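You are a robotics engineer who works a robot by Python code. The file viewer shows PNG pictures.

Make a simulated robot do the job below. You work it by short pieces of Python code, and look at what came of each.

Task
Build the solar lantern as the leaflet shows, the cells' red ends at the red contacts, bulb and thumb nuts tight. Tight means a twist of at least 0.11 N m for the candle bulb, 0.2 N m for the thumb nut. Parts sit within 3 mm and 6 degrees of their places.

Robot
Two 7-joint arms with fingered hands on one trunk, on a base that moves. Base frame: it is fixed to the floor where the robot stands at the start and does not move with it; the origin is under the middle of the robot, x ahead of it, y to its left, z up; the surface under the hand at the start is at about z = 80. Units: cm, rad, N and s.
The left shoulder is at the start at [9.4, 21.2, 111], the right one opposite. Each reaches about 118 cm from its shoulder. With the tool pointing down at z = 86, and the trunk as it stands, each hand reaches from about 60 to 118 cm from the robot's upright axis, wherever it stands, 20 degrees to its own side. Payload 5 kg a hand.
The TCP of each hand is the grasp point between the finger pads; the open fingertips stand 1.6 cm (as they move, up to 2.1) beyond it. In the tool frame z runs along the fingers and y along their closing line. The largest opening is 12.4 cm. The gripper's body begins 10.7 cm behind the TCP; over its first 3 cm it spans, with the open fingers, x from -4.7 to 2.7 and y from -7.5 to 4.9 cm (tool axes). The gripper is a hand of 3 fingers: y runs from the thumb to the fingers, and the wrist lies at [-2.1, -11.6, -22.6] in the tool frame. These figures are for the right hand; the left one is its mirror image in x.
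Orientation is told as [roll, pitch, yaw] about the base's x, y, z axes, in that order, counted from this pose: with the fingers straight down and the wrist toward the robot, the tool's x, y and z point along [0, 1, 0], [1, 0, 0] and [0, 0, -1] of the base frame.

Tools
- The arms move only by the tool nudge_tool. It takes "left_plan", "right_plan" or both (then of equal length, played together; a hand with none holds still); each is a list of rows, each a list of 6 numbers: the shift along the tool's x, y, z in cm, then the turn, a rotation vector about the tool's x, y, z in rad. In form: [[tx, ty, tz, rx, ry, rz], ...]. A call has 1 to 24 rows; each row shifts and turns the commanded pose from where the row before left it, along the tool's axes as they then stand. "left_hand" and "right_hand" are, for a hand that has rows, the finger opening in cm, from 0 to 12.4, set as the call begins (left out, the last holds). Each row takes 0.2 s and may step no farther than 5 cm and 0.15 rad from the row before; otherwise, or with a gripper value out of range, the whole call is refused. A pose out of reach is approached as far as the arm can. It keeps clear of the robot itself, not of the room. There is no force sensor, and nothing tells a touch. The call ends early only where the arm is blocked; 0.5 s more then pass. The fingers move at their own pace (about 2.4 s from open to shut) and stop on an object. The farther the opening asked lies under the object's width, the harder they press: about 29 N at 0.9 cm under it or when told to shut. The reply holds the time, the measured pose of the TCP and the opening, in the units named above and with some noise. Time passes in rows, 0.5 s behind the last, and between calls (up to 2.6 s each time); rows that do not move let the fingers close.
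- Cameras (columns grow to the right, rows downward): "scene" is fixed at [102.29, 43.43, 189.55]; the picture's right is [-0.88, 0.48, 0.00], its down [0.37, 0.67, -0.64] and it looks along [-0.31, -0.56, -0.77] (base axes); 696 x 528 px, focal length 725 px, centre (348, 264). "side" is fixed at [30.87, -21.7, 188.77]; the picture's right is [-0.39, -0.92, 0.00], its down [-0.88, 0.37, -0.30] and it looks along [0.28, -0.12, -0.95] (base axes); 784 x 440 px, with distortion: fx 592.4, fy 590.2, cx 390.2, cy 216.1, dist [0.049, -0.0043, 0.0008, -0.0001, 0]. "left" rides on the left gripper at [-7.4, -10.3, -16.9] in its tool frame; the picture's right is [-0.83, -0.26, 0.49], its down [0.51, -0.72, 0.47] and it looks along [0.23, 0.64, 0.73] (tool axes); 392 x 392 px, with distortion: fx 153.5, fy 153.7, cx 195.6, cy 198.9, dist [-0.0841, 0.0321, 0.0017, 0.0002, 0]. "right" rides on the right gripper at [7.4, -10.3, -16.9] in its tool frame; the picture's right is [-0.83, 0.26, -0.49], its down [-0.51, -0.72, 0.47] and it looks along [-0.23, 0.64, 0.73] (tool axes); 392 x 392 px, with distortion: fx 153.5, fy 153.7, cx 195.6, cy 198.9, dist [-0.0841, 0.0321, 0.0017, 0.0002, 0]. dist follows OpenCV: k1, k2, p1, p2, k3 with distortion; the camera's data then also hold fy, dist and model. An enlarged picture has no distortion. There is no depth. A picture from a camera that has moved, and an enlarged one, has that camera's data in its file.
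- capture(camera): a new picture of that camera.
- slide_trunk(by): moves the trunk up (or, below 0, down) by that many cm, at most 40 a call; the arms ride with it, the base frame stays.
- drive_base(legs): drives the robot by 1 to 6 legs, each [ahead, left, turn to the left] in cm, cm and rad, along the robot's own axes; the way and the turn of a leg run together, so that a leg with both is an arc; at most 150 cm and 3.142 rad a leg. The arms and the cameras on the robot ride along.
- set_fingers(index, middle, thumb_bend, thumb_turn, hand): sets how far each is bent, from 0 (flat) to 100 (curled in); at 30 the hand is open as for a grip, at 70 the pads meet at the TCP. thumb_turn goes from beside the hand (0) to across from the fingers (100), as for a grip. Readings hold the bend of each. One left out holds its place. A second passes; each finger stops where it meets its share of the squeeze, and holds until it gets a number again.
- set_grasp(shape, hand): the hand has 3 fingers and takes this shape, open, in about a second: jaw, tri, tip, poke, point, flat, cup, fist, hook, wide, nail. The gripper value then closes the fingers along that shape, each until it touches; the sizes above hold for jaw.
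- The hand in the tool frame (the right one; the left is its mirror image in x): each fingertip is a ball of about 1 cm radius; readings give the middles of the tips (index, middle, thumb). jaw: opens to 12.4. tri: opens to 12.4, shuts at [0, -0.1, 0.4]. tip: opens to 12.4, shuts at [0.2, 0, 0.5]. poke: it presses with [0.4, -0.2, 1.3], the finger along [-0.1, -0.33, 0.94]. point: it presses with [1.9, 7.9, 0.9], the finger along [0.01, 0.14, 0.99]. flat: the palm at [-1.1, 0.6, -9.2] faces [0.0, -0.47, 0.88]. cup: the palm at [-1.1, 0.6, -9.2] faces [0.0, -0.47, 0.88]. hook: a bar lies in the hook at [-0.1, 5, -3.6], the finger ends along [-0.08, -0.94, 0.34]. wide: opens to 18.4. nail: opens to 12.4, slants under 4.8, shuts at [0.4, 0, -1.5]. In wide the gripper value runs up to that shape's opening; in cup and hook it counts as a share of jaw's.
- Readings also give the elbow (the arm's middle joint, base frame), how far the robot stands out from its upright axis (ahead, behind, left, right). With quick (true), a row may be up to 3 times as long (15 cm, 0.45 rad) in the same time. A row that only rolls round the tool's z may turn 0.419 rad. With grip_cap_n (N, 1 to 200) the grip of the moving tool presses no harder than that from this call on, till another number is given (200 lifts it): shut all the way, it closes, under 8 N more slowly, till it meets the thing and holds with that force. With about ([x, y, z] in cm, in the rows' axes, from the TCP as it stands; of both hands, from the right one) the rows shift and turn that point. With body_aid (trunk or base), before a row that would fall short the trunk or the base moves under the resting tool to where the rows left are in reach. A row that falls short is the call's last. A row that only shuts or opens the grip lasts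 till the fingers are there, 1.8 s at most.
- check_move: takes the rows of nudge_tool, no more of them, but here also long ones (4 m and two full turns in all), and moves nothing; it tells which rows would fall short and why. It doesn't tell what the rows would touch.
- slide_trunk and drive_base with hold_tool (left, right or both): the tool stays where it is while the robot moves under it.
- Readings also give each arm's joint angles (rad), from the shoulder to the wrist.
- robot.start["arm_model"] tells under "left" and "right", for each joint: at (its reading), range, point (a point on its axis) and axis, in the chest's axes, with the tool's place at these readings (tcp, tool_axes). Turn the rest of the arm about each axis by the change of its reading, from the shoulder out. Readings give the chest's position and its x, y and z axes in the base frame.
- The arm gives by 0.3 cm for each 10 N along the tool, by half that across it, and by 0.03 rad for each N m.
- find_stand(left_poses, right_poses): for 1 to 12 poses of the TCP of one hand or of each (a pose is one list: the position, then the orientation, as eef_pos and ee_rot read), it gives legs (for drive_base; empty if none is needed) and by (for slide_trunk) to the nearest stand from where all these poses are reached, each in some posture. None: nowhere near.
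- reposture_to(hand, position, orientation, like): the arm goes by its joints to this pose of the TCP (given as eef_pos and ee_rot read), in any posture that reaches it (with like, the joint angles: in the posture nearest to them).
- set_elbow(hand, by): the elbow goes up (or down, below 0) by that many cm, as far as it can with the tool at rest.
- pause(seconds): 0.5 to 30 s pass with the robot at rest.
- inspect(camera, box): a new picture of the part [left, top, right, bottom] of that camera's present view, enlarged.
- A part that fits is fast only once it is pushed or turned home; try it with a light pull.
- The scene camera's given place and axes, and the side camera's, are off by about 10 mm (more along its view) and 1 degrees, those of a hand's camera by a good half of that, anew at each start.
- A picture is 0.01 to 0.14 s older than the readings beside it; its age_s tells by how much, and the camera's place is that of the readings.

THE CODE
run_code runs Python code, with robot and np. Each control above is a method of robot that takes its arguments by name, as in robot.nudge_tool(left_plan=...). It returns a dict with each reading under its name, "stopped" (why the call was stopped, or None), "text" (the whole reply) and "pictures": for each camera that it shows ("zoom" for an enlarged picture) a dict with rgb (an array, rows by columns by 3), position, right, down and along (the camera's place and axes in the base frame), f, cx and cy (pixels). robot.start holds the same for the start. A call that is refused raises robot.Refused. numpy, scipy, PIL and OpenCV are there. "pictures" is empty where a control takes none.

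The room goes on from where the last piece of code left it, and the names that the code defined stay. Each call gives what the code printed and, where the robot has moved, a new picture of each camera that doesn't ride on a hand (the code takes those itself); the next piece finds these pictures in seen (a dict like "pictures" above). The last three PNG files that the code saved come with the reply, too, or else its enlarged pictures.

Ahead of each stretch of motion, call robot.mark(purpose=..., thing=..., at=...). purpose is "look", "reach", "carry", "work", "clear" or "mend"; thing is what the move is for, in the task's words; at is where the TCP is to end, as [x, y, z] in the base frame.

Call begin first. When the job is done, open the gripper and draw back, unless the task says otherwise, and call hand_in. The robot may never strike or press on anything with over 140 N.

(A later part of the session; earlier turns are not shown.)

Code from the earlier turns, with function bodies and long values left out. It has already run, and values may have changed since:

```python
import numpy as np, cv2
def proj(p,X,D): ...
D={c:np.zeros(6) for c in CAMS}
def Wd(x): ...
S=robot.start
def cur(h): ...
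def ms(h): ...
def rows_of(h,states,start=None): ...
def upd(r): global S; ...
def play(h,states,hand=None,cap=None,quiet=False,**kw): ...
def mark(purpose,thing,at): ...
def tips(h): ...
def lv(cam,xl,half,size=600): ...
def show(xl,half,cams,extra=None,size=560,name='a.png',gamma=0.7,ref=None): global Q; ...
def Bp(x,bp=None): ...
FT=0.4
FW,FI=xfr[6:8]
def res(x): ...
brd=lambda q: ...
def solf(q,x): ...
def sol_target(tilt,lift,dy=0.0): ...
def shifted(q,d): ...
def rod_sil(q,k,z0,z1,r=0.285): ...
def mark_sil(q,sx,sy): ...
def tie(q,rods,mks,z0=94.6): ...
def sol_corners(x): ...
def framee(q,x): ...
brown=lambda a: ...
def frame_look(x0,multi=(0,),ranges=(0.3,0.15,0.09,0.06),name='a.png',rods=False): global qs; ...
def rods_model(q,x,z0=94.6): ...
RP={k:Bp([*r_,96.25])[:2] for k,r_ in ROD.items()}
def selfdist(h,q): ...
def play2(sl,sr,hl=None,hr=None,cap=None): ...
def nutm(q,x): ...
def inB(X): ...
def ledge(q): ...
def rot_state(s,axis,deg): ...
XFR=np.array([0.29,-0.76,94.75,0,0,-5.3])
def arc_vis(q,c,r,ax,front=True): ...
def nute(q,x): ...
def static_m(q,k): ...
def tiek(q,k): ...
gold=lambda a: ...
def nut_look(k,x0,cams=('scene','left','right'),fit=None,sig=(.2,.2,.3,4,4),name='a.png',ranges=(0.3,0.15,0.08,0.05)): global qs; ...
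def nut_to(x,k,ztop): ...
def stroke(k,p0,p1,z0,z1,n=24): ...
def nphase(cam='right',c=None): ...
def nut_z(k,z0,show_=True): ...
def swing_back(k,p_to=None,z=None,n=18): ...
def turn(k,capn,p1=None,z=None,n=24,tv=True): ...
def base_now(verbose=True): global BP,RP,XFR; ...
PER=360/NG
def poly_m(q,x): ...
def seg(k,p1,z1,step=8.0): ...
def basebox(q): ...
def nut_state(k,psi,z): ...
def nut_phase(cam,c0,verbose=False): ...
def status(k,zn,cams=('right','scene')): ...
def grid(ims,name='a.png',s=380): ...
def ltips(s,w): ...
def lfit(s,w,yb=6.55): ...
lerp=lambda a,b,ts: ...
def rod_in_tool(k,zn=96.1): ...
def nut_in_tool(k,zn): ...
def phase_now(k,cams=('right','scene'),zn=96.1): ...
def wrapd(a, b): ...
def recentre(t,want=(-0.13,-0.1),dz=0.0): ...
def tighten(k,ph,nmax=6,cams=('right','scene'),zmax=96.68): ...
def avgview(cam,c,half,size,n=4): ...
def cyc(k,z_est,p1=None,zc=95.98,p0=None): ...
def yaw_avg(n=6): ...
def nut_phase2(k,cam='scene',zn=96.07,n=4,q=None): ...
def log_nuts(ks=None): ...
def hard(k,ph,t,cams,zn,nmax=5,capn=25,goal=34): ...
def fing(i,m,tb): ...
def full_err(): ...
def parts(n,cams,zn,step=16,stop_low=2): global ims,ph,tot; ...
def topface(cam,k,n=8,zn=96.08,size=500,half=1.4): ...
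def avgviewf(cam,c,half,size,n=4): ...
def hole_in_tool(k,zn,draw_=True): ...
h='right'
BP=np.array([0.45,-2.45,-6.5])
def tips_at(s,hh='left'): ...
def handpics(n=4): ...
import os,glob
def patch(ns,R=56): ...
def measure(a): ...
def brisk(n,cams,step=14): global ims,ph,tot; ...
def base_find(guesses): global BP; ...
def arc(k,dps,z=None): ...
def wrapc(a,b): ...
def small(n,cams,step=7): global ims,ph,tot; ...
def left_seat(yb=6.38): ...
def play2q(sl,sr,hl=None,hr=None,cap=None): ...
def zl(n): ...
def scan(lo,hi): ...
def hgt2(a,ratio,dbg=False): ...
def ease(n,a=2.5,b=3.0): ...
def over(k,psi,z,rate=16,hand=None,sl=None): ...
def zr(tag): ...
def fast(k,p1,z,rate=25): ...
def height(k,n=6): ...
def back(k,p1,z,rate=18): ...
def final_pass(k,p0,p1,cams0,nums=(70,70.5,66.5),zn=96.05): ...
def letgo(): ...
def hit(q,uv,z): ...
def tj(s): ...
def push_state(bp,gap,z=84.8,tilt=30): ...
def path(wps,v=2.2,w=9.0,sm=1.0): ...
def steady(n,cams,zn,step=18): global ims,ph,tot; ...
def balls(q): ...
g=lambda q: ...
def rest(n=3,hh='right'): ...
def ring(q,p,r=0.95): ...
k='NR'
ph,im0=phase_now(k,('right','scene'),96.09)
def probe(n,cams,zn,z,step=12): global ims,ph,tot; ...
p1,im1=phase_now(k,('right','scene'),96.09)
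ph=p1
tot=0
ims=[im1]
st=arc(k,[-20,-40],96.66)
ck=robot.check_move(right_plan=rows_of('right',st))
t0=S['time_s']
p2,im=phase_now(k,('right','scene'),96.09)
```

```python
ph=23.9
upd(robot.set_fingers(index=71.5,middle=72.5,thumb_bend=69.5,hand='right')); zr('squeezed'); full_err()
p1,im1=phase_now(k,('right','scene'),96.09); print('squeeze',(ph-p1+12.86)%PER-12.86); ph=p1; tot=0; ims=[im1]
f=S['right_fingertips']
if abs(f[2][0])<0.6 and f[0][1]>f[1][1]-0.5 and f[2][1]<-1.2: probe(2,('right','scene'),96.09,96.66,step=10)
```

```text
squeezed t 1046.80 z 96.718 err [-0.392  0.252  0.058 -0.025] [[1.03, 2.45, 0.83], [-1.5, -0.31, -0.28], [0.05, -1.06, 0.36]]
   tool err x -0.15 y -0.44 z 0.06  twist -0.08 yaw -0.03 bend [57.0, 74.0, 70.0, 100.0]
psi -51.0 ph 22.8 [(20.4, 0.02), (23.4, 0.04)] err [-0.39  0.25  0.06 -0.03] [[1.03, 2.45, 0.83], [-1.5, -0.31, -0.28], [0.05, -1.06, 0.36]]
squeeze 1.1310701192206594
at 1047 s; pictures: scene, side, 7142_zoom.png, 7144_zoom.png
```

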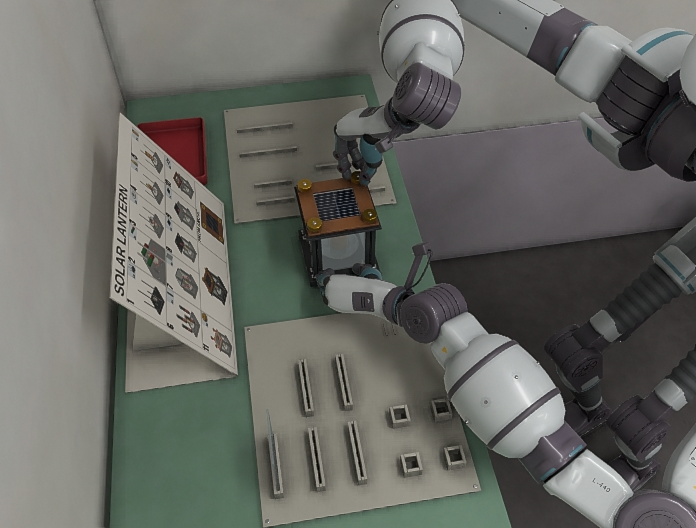

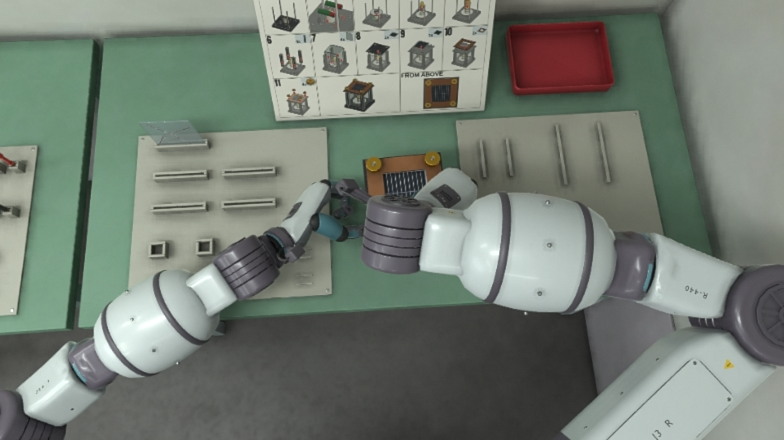

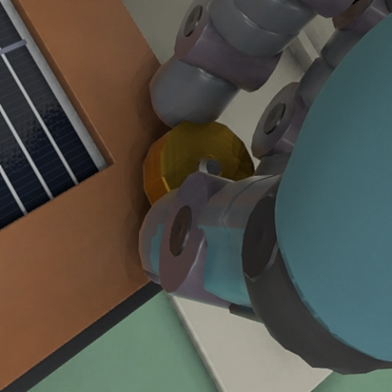

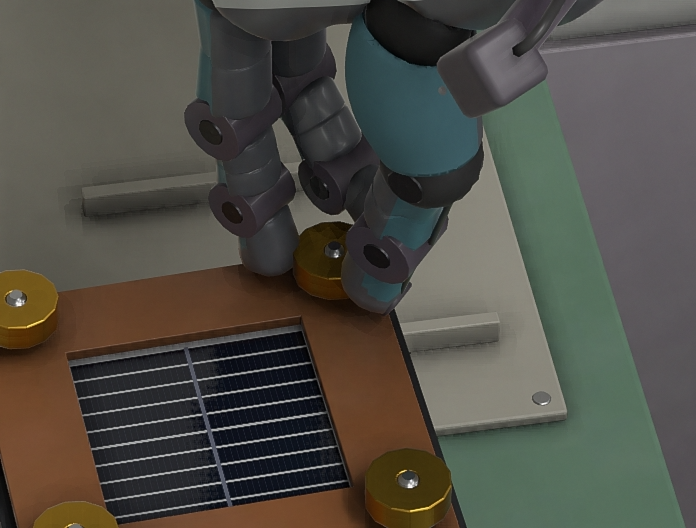

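```python
mark('clear','thumb nut',[*RP[k],99.0])
c=cur(h); a=np.radians(c[3]); X=np.array([-np.sin(a),np.cos(a),0,0,0,0]); Y=np.array([np.cos(a),np.sin(a),0,0,0,0]); Zv=np.array([0,0,1.,0,0,0]); Pv=np.array([0,0,0,1.,0,0])
st=[c-0.4*X+0.5*Zv,c-0.45*X+0.3*Y+1.2*Zv,c-0.3*X+0.3*Y+2.0*Zv+3*Pv,c+2.6*Zv+10*Pv,c+2.9*Zv+18*Pv,c+3.0*Zv+24*Pv]
play(h,st,hand=3.8,quiet=True)
print(S['right_fingertips']); full_err()
qs_,m_=base_find([[0.35,-1.3,3.8],[0.3,-1.2,3],[0.2,-1.2,2]])
log_nuts()
hs={kk:height(kk) for kk in ['NR','FR','FL','NL']}
print([inB(p).round(2) for p in tips('left')], (ms('left')-cur('left')).round(2))
```

```text
[[0.76, 2.88, 0.54], [-1.56, 2.79, 0.57], [-0.01, -3.06, 0.27]]
   tool err x 0.11 y -0.12 z -0.19  twist -0.48 yaw -0.57 bend [57.0, 58.0, 58.0, 100.0]
BP [ 0.43 -1.26  3.51] 325 frame [ 0.46 -1.29  3.57]
BP [ 0.43 -1.27  3.54] 329 frame [ 0.46 -1.29  3.57]
NR abs [np.float64(21.8), np.float64(21.8)] rel 18.2 res 0.0032
FL abs [np.float64(19.7), np.float64(19.8)] rel 16.1 res 0.0040
NL abs [np.float64(6.0), np.float64(5.8)] rel 2.4 res 0.0037
FR abs [np.float64(20.7), np.float64(20.7)] rel 17.2 res 0.0022
NR match 0.96 rim 10.21 height 9.02
FR match 0.97 rim 10.36 height 8.98
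FL match 0.84 rim 10.93 height 8.99
NL match 0.78 rim 10.80 height 8.86
[array([ 2.86,  6.38, 83.19]), array([ 0.12, 12.38, 85.56]), array([-2.63,  6.65, 83.3 ])] [-0.17  0.07  1.02 -0.55 -0.84  0.22]
at 1049 s; pictures: scene, side, 7276_zoom.png, 7278_zoom.png, 7280_zoom.png
```

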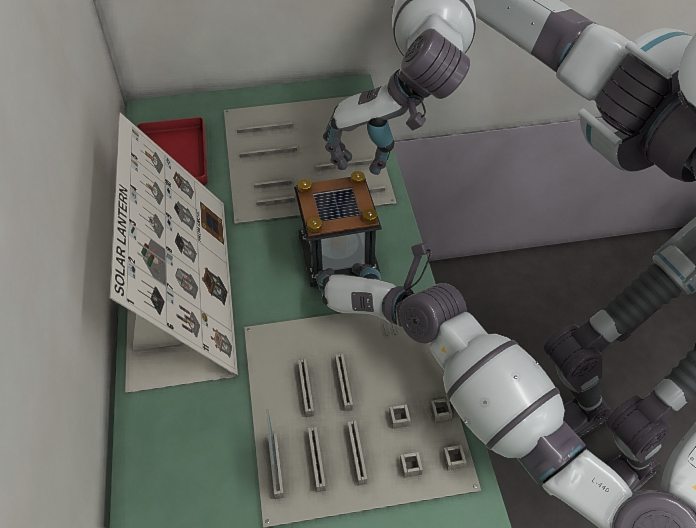

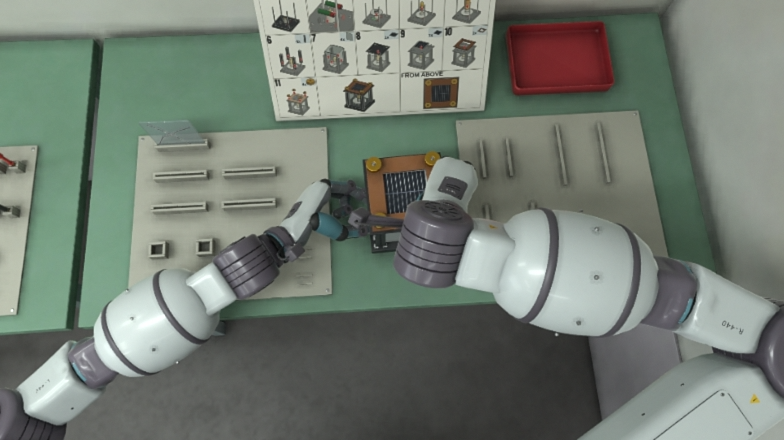

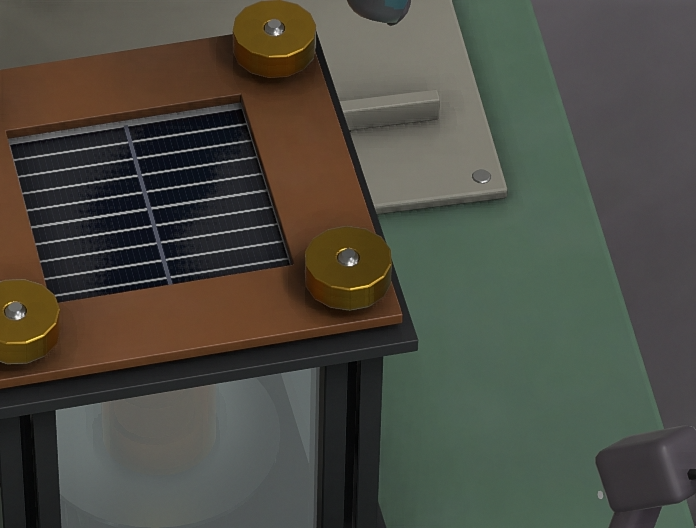

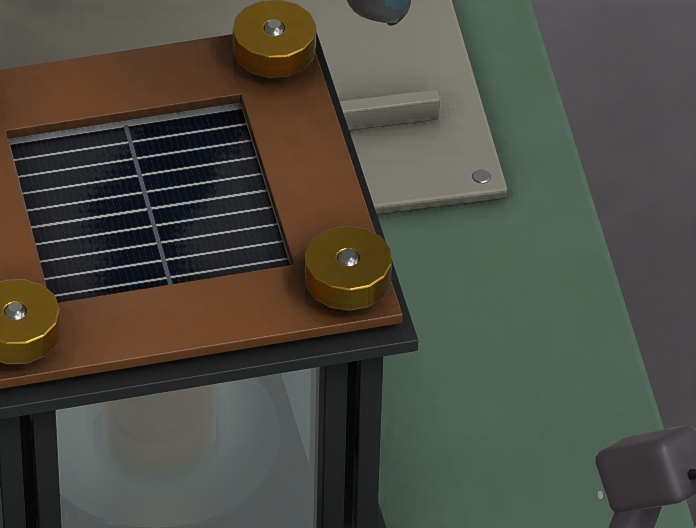

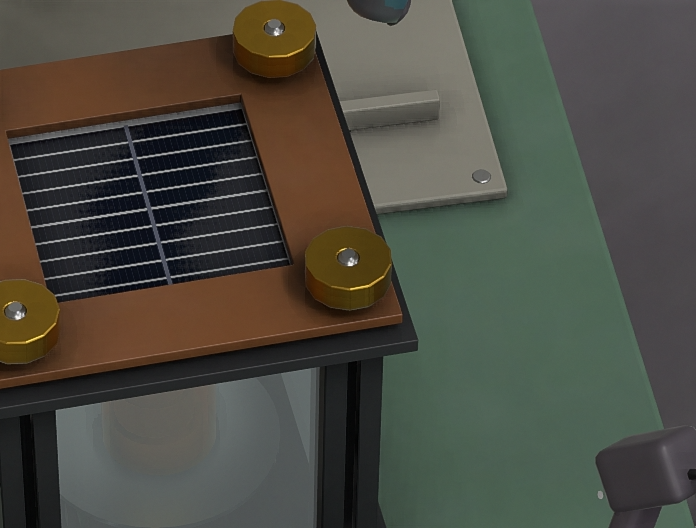

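```python
import inspect as _i
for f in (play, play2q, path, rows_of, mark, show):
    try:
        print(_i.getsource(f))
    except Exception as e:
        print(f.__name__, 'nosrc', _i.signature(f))
print(cur)
try:
    print(ms('left'), ms('right'))
except Exception as e:
    print('ms', e, type(ms))
print(BP)
```

```text
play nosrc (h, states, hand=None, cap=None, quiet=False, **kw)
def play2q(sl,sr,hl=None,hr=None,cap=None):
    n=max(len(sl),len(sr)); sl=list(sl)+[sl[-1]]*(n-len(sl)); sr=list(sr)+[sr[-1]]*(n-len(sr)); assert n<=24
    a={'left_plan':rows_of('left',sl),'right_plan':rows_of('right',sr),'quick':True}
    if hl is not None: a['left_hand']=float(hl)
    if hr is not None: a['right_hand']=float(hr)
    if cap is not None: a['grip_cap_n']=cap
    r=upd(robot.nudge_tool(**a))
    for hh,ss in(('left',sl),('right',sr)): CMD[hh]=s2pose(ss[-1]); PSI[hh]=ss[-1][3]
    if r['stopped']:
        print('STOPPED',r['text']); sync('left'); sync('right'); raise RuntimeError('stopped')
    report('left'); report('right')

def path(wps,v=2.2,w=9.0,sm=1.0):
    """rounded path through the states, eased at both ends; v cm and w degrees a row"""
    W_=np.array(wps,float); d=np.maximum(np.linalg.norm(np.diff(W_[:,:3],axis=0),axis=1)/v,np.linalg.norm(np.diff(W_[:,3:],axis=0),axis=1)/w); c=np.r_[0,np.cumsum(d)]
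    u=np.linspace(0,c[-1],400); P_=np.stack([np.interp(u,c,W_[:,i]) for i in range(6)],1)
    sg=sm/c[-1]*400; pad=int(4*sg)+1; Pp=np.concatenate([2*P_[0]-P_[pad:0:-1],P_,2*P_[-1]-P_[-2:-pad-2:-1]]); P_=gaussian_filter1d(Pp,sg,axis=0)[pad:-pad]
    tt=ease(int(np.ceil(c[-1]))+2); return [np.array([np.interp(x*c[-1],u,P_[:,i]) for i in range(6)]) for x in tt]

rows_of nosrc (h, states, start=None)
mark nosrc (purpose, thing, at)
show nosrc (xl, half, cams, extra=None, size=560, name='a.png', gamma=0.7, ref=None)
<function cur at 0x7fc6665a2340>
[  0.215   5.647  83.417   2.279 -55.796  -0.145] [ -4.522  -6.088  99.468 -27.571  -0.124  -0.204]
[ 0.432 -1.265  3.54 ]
at 1049 s; pictures: none, as the robot has not moved
```

```python
print(cur('left'), cur('right'))
sl0=cur('left'); sr0=cur('right')
wl=[sl0, sl0+np.array([0,0.5,2.0,0,0,0]), sl0+np.array([0,5.0,5.0,0,0,0]), np.array([0,18,96,2.8,-52,0]), np.array([-3,24,104,2.8,-45,0])]
wr=[sr0, sr0+np.array([0,-0.3,3.5,3,0,0]), np.array([-6.5,-13,107,-12,0,0]), np.array([-9,-22,109,0,0,0])]
SL=path(wl,v=2.2); SR=path(wr,v=2.2)
print(len(SL),len(SR))
for s in SL: print(np.round(s,1))
n=max(len(SL),len(SR)); a=list(SL)+[SL[-1]]*(n-len(SL)); b=list(SR)+[SR[-1]]*(n-len(SR))
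r=robot.check_move(left_plan=rows_of('left',a), right_plan=rows_of('right',b))
print(r['text'])
from PIL import Image
p1=robot.capture(camera='scene')['pictures']['scene']['rgb']; p2=robot.capture(camera='side')['pictures']['side']['rgb']
Image.fromarray(np.uint8(p1)).resize((1392,1056)).save('a.png'); Image.fromarray(np.uint8(p2)).resize((1568,880)).save('b.png')
print(tips('left'))
```

```text
[  0.381   5.581  82.4     2.824 -54.96   -0.367] [ -4.461  -6.238  99.66  -27.      0.      0.   ]
16 12
[  0.4   6.   83.1   2.8 -55.   -0.4]
[  0.4   6.8  84.4   2.8 -55.   -0.4]
[  0.4   8.2  85.7   2.8 -54.9  -0.4]
[  0.4   9.8  87.    2.8 -54.8  -0.4]
[  0.3  11.3  88.4   2.8 -54.5  -0.3]
[  0.3  12.7  89.9   2.8 -54.1  -0.3]
[  0.2  14.   91.4   2.8 -53.6  -0.2]
[  0.1  15.4  93.    2.8 -53.   -0.1]
[  0.   16.7  94.5   2.8 -52.4  -0.1]
[ -0.2  18.   96.1   2.8 -51.6  -0. ]
[ -0.7  19.2  97.7   2.8 -50.5  -0. ]
[ -1.2  20.4  99.3   2.8 -49.1  -0. ]
[ -1.8  21.6 100.8   2.8 -47.8  -0. ]
[ -2.4  22.8 102.4   2.8 -46.4  -0. ]
[ -2.8  23.6 103.5   2.8 -45.5   0. ]
[ -3.   24.  104.    2.8 -45.    0. ]
every row is in reach
left fingertips at the last pose, as now bent (base frame): [[68.2, -14.3, 103.5], [67.2, -8.3, 107.0], [63.2, -12.5, 103.8]]
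right fingertips at the last pose, as now bent (base frame): [[47.1, -54.3, 108.3], [46.1, -56.5, 108.3], [41.3, -52.9, 108.5]]
[[ 2.889  5.279 83.186]
 [-0.218 11.097 85.555]
 [-2.6    5.211 83.3  ]]
at 1049 s; pictures: scene, side, a.png, b.png
```

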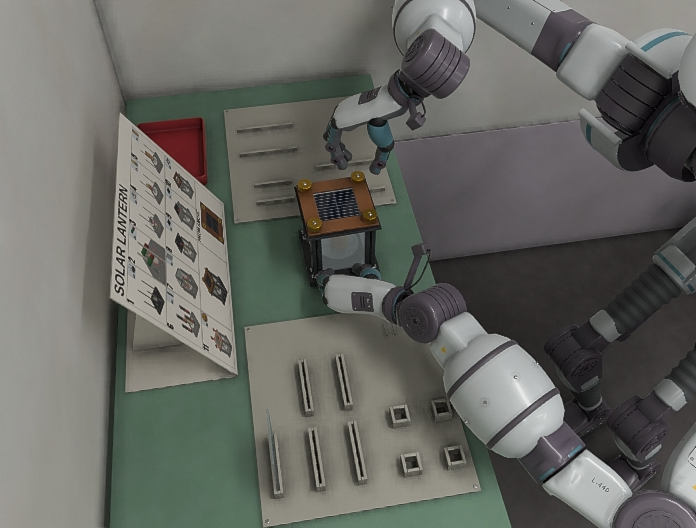

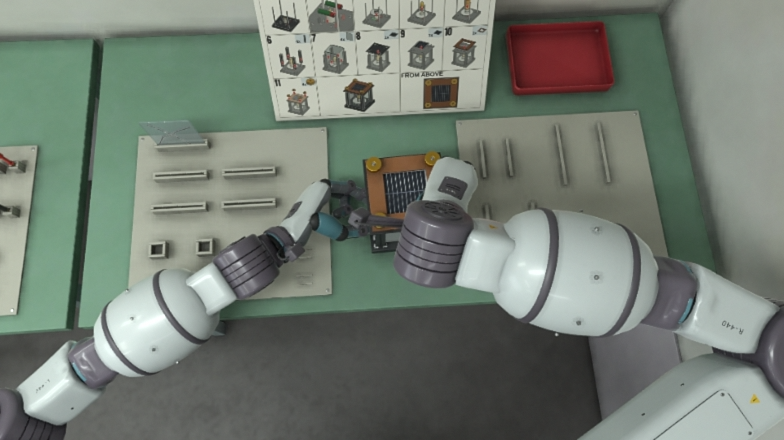

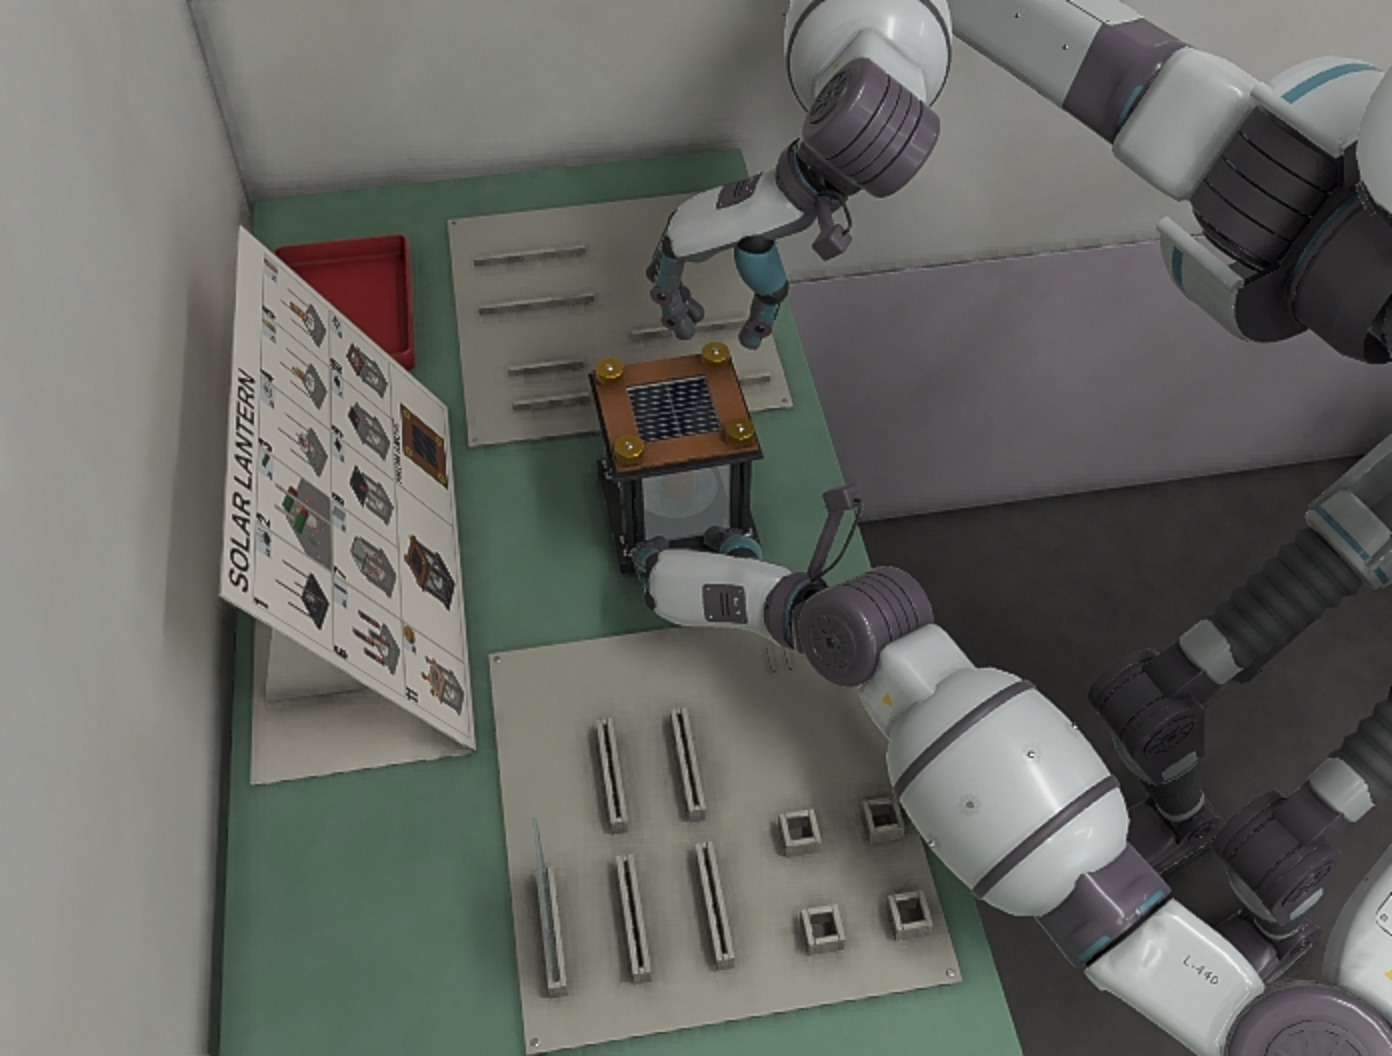

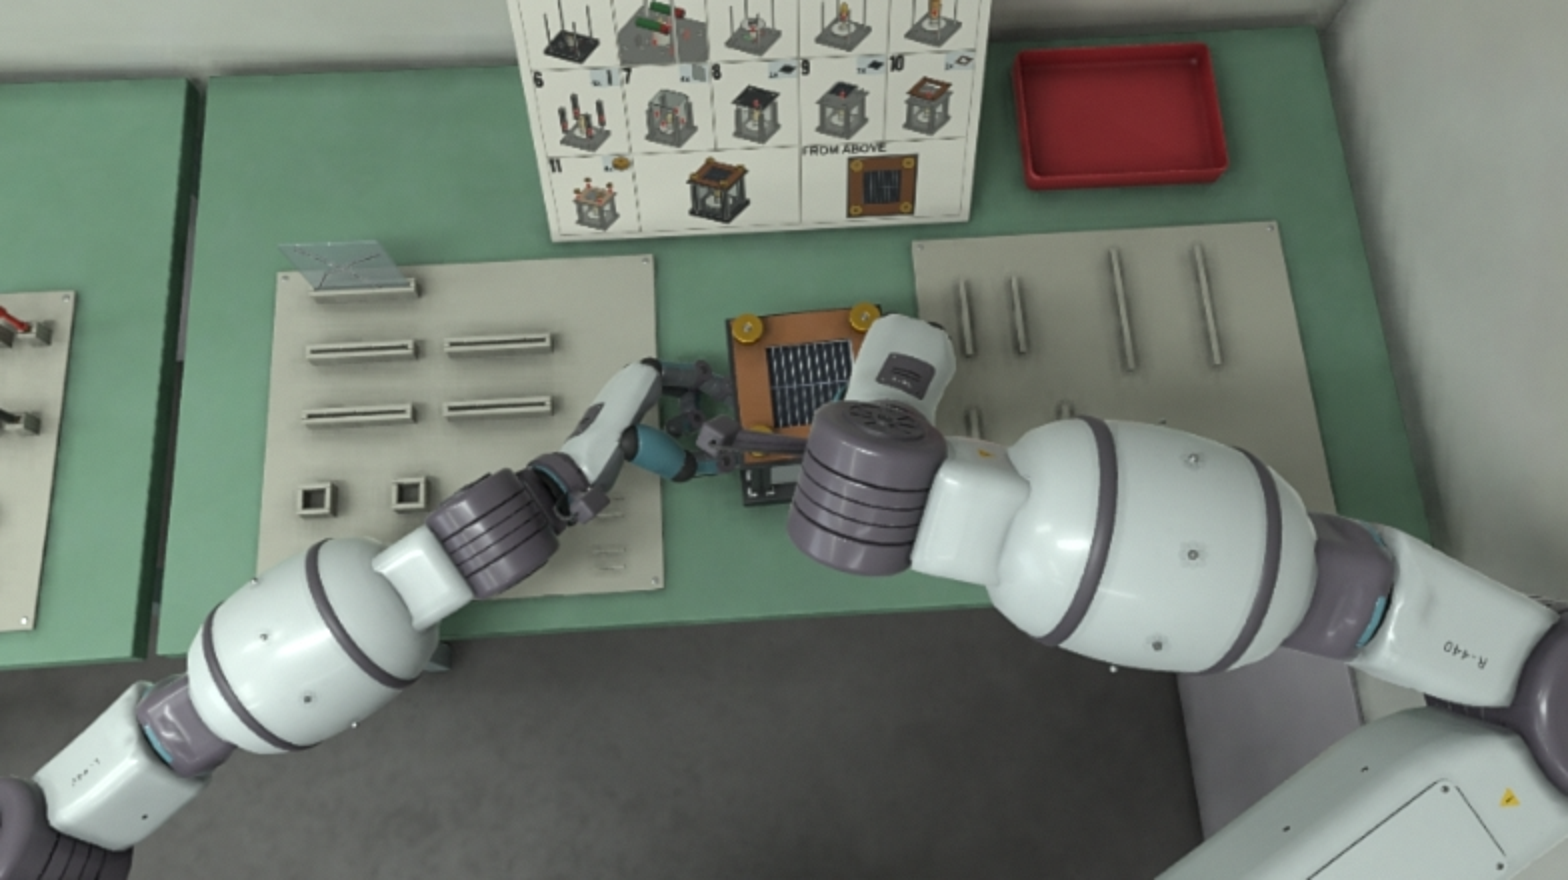

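```python
sl0=cur('left'); sr0=cur('right')
l1=sl0+np.array([0,4.0,4.4,0,0,0]); r1=sr0+np.array([-0.4,-1.5,4.2,4,0,0])
l2=np.array([-3,22,103,2.8,-46,0]); r2=np.array([-8,-18,109,-8,0,0])
mark('clear','solar lantern',l2[:3])
play2q(path([sl0,sl0+np.array([0,0.5,2.0,0,0,0]),l1],v=2.0,sm=0.5), path([sr0,sr0+np.array([0,-0.2,2.5,1,0,0]),r1],v=2.0,sm=0.5), hr=12.4)
A=path([l1,np.array([0,16,93.5,2.8,-53,0]),l2],v=2.8); 
n=len(A); B=[r1+(r2-r1)*t for t in ease(n)]
play2q(A,B,hl=12.4)
print(cur('left'),cur('right'))
```

```text
left t 1050.9 at [  0.35   9.59  86.86   2.41 -55.04   0.05] err [-0.03  0.01  0.06 -0.42 -0.08  0.42] w 3.37 bend [58.0, 93.0, 59.0, 100.0] stop None
right t 1050.9 at [ -4.99  -7.6  103.85 -23.48  -0.06   0.13] err [-0.13  0.14 -0.01 -0.48 -0.06  0.13] w 11.71 bend [31.0, 30.0, 33.0, 97.0] stop None
left t 1054.0 at [ -3.07  22.23 102.99   2.55 -45.84   0.02] err [-0.07  0.23 -0.01 -0.25  0.16  0.02] w 11.45 bend [32.0, 93.0, 16.0, 100.0] stop None
right t 1054.0 at [ -8.16 -17.97 108.92  -8.33  -0.11  -0.1 ] err [-0.16  0.03 -0.08 -0.33 -0.11 -0.1 ] w 11.71 bend [31.0, 30.0, 33.0, 97.0] stop None
[ -3.   22.  103.    2.8 -46.   -0. ] [ -8. -18. 109.  -8.   0.   0.]
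at 1054 s; pictures: scene, side
```

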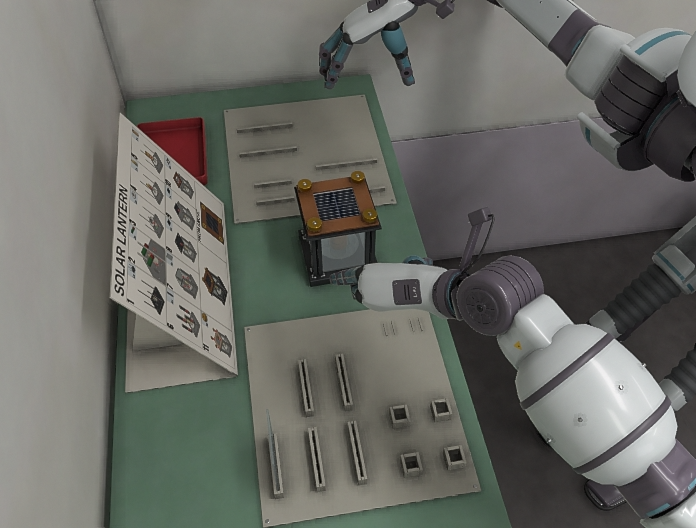

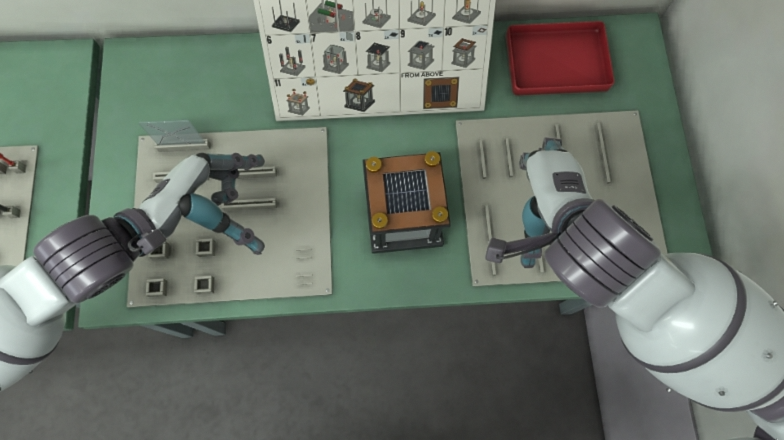

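```python
from PIL import Image
def z(cam,box):
    return Image.fromarray(np.uint8(robot.inspect(camera=cam,box=box)['pictures']['zoom']['rgb']))
def g(im,ga=0.7):
    return Image.fromarray(np.uint8(255*(np.asarray(im)/255.)**ga))
a=g(z('scene',[275,160,405,290])).resize((700,700)); b=g(z('side',[345,140,465,260])).resize((700,700))
o=Image.new('RGB',(1400,700)); o.paste(a,(0,0)); o.paste(b,(700,0)); o.save('a.png')
try:
    show([BP[0],BP[1],89],12,cams=['left','right'],size=700,name='b.png')
except Exception as e: print('show',e)
z('side',[250,0,500,125]).resize((1400,700)).save('c.png')
try: print(base_now())
except Exception as e: print('bn',e)
try: log_nuts()
except Exception as e: print('ln',e)
```

```text
BP [ 0.43 -1.29  3.47] 411 frame [ 0.46 -1.31  3.56]
([{'position': array([102.29,  43.43, 189.55]), 'right': array([-0.877,  0.481,  0.   ]), 'down': array([ 0.369,  0.674, -0.64 ]), 'along': array([-0.308, -0.561, -0.768]), 'f': np.float64(6255.381397896892), 'cx': np.float64(547.5390093182122), 'cy': np.float64(978.6434898929167), 'age_s': 0.027, 'rgb': array([[[  0,   0,   0],
        [  0,   0,   0],
        [  0,   0,   0],
        ...,
        [  0,   0,   0],
        [  0,   0,   0],
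        [  0,   0,   0]],

       [[  0,   0,   0],
        [  0,   0,   0],
        [  0,   0,   0],
        ...,
        [  0,   0,   0],
        [  0,   0,   0],
        [  0,   0,   0]],

       [[  0,   0,   0],
        [  0,   0,   0],
        [  0,   0,   0],
        ...,
        [  0,   0,   0],
        [  0,   0,   0],
        [  0,   0,   0]],

       ...,

       [[ 56,  71,  59],
        [ 55,  70,  59],
        [ 54,  69,  58],
        ...,
        [ 77,  98,  84],
        [ 78,  98,  85],
        [ 78,  99,  86]],

       [[ 57,  73,  61],
        [ 56,  71,  60],
        [ 55,  71,  59],
        ...,
        [ 79, 101,  87],
        [ 80, 101,  88],
        [ 81, 102,  89]],

       [[ 59,  76,  64],
        [ 59,  75,  63],
        [ 59,  75,  63],
        ...,
        [ 84, 108,  94],
        [ 85, 108,  95],
        [ 85, 109,  95]]], shape=(900, 900, 3), dtype=uint8), 'cam': 'scene'}, {'position': array([ 30.87, -21.7 , 188.77]), 'right': array([-0.388, -0.922,  0.   ]), 'down': array([-0.879,  0.37 , -0.3  ]), 'along': array([ 0.276, -0.116, -0.954]), 'f': np.float64(4490.662460937688), 'cx': np.float64(336.76646457701895), 'cy': np.float64(572.8565262515193), 'age_s': 0.025, 'rgb': array([[[ 86, 113,  93],
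        [ 86, 113,  93],
        [ 86, 113,  93],
        ...,
        [127, 131, 116],
        [127, 131, 117],
        [128, 131, 117]],

       [[ 85, 112,  93],
        [ 85, 112,  93],
        [ 86, 113,  94],
        ...,
        [128, 131, 117],
        [128, 131, 118],
        [128, 131, 118]],

       [[ 85, 112,  93],
        [ 85, 112,  93],
        [ 86, 113,  94],
        ...,
        [128, 131, 117],
        [128, 131, 118],
        [129, 132, 118]],

       ...,

       [[ 96, 125, 104],
        [ 96, 125, 104],
        [ 96, 126, 104],
        ...,
        [ 83, 110,  91],
        [ 83, 110,  92],
        [ 83, 110,  93]],

       [[ 96, 125, 104],
        [ 96, 125, 104],
        [ 96, 126, 104],
        ...,
        [ 83, 110,  91],
        [ 83, 110,  92],
        [ 83, 110,  93]],

       [[ 95, 125, 103],
        [ 95, 125, 103],
        [ 95, 125, 103],
        ...,
        [ 83, 111,  92],
        [ 83, 111,  93],
        [ 83, 110,  93]]], shape=(900, 900, 3), dtype=uint8), 'cam': 'side'}], <function base_now.<locals>.m at 0x7fc665f18ae0>)
BP [ 0.43 -1.29  3.47] 413 frame [ 0.46 -1.31  3.56]
NR abs [np.float64(21.5), np.float64(21.6)] rel 18.0 res 0.0031
FL abs [np.float64(20.1), np.float64(20.1)] rel 16.6 res 0.0044
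NL abs [np.float64(5.4), np.float64(5.7)] rel 1.9 res 0.0039
FR abs [np.float64(20.9), np.float64(21.0)] rel 17.4 res 0.0028
at 1080 s; pictures: a.png, b.png, c.png
```

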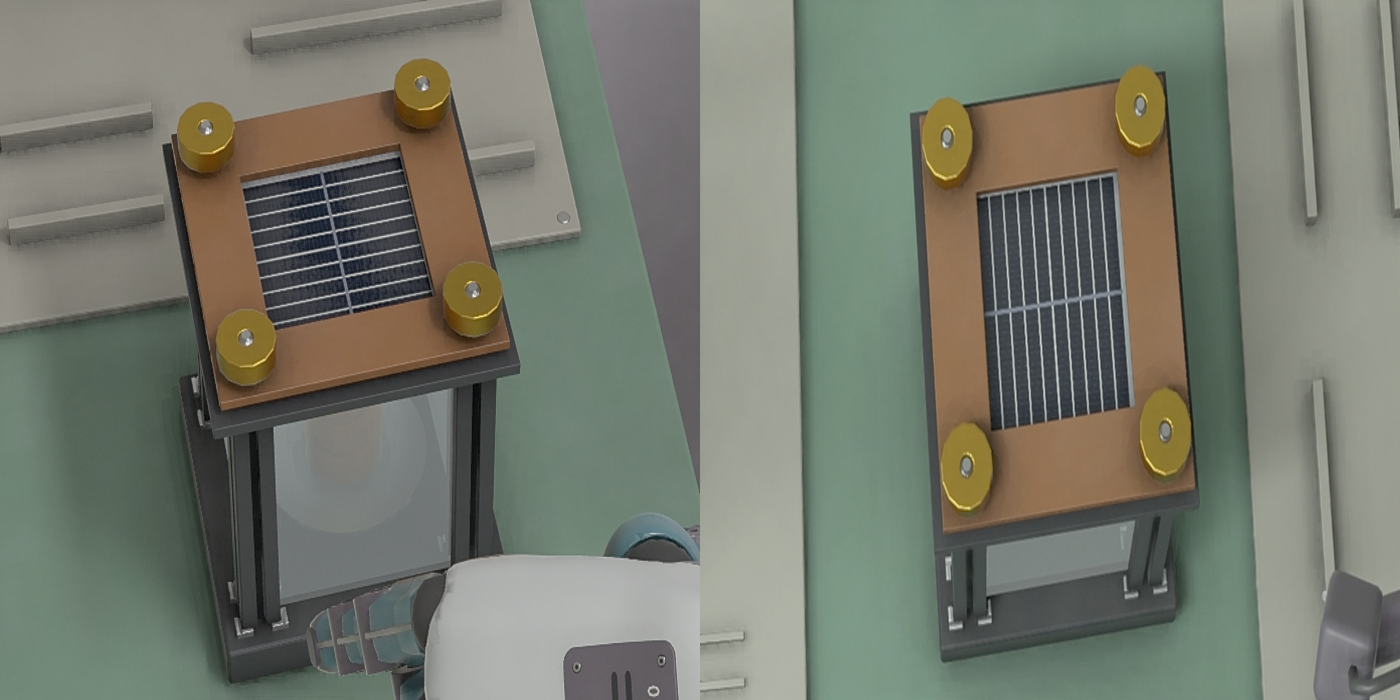

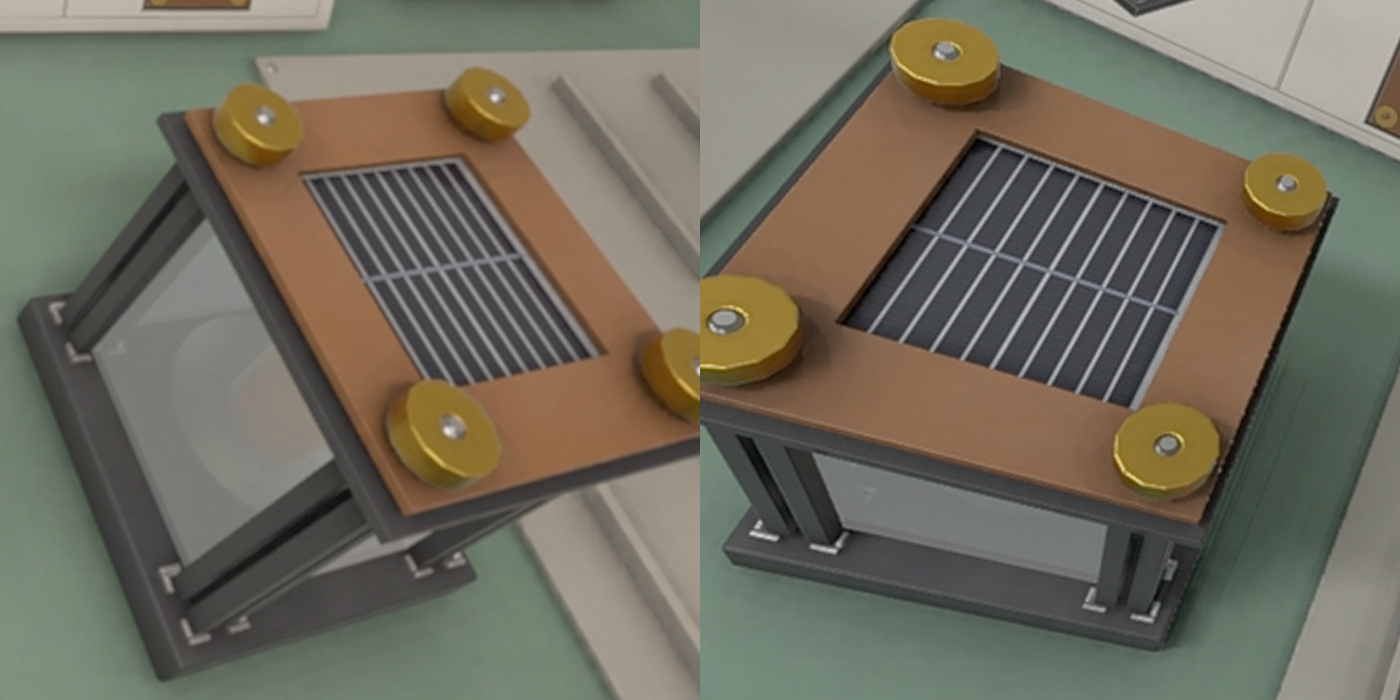

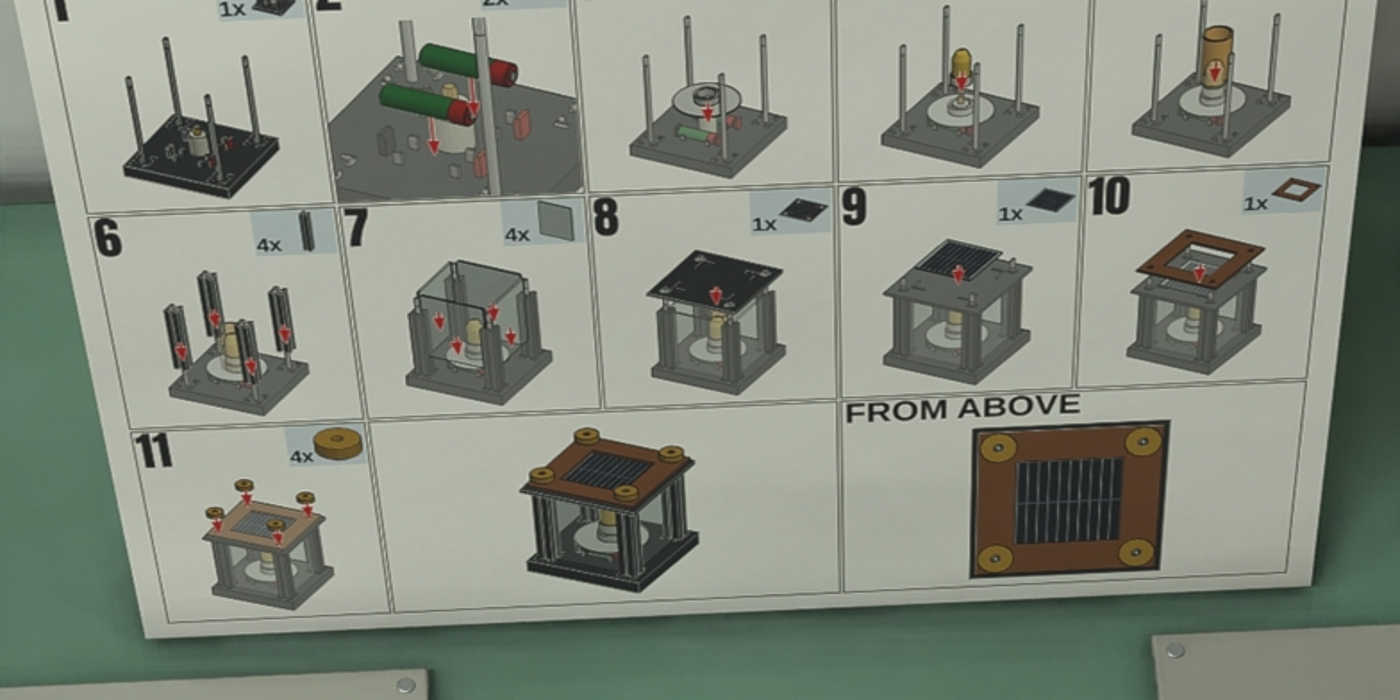

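```python
import cv2
z('side',[415,68,467,112]).resize((1000,846)).save('c.png')
```

```text
at 1082 s; pictures: c.png
```

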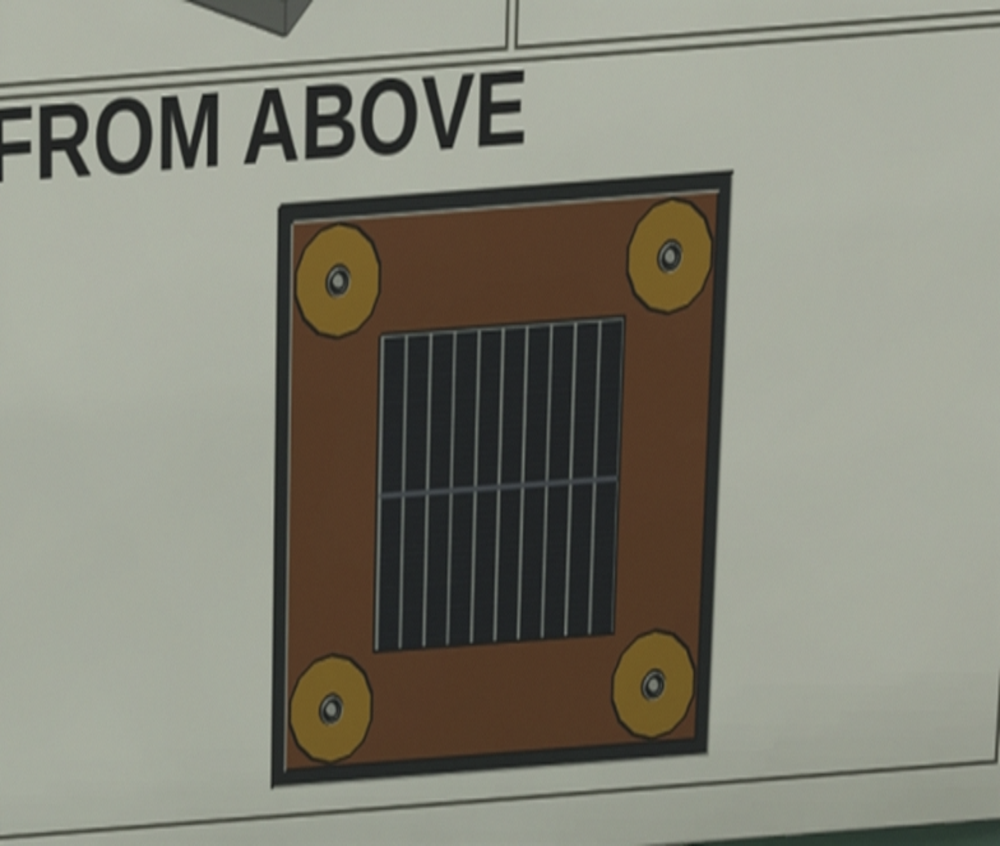

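```python
print(XFR)
qs={c:lv(c,[BP[0],BP[1],94.6],6.5,1000) for c in ('scene','side','right')}
def rect(q,zz,half=5.0,n=700):
    u=np.linspace(half,-half,n); X,Y=np.meshgrid(u,u,indexing='ij')
    P=Bp(np.stack([X.ravel(),Y.ravel(),np.full(X.size,zz)],1))
    uv=np.asarray(proj(q,Wd(P),D))[:,:2].reshape(n,n,2).astype(np.float32)
    return cv2.remap(q['rgb'],uv[...,0],uv[...,1],cv2.INTER_LINEAR)
ims=[rect(qs[c],XFR[2]) for c in qs]
out=[]
for im in ims:
    im=np.uint8(255*(im/255.)**0.7).copy(); cv2.line(im,(350,0),(350,90),(255,0,255),1); cv2.line(im,(350,610),(350,699),(255,0,255),1); cv2.line(im,(0,350),(90,350),(255,0,255),1); cv2.line(im,(610,350),(699,350),(255,0,255),1); out.append(im)
Image.fromarray(np.hstack(out)).save('a.png')
```

```text
[ 0.459 -1.308 94.75   0.     0.     3.561]
at 1085 s; pictures: none, as the robot has not moved
```

```python
print(FW,FT,FI,[im.shape for im in out],os.getcwd())
Image.fromarray(np.hstack(out)).resize((1800,600)).save('b.png')
```

```text
6.395601307478822 0.4 3.6837834918848866 [(700, 700, 3), (700, 700, 3), (700, 700, 3)] /workdir/runs/start0
at 1085 s; pictures: b.png
```

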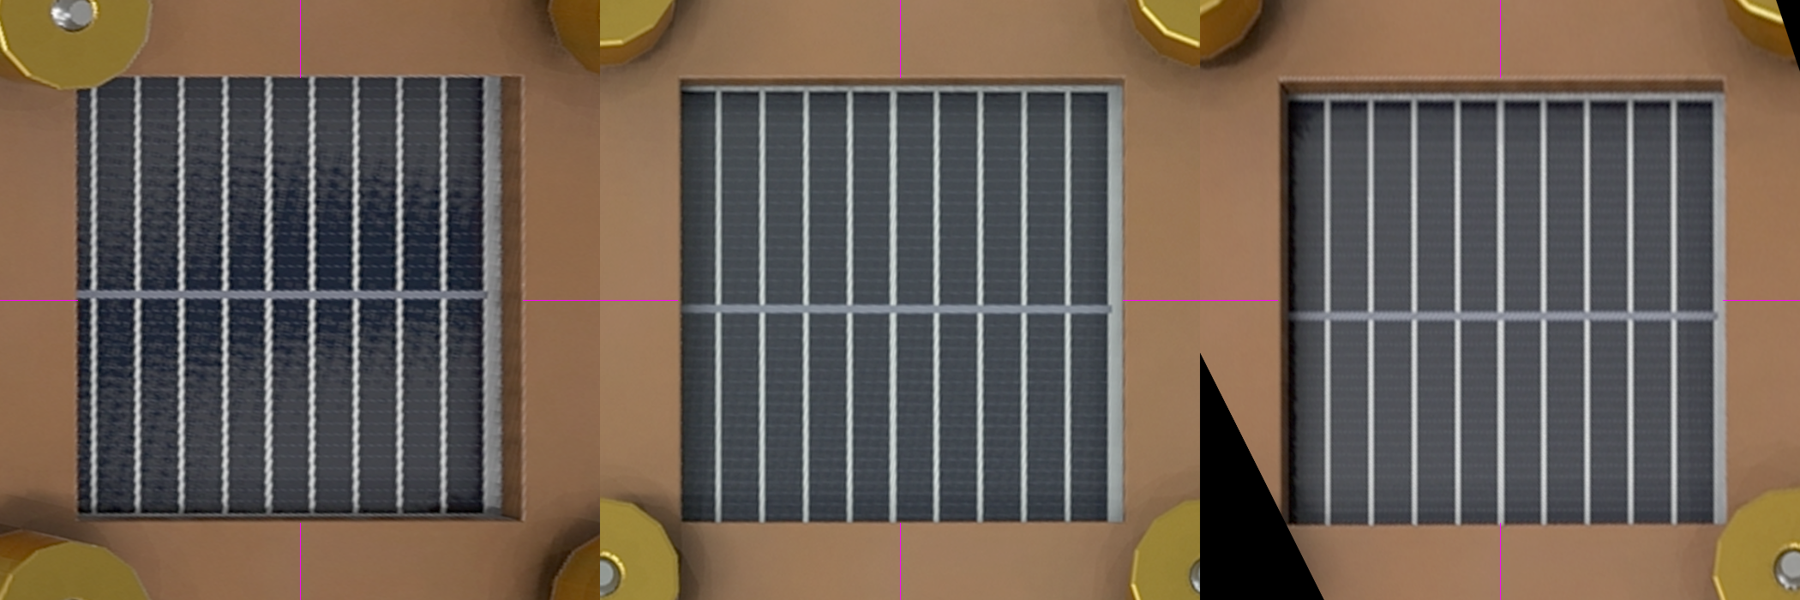

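Request:
hand_in()

```text
Handed in.
```

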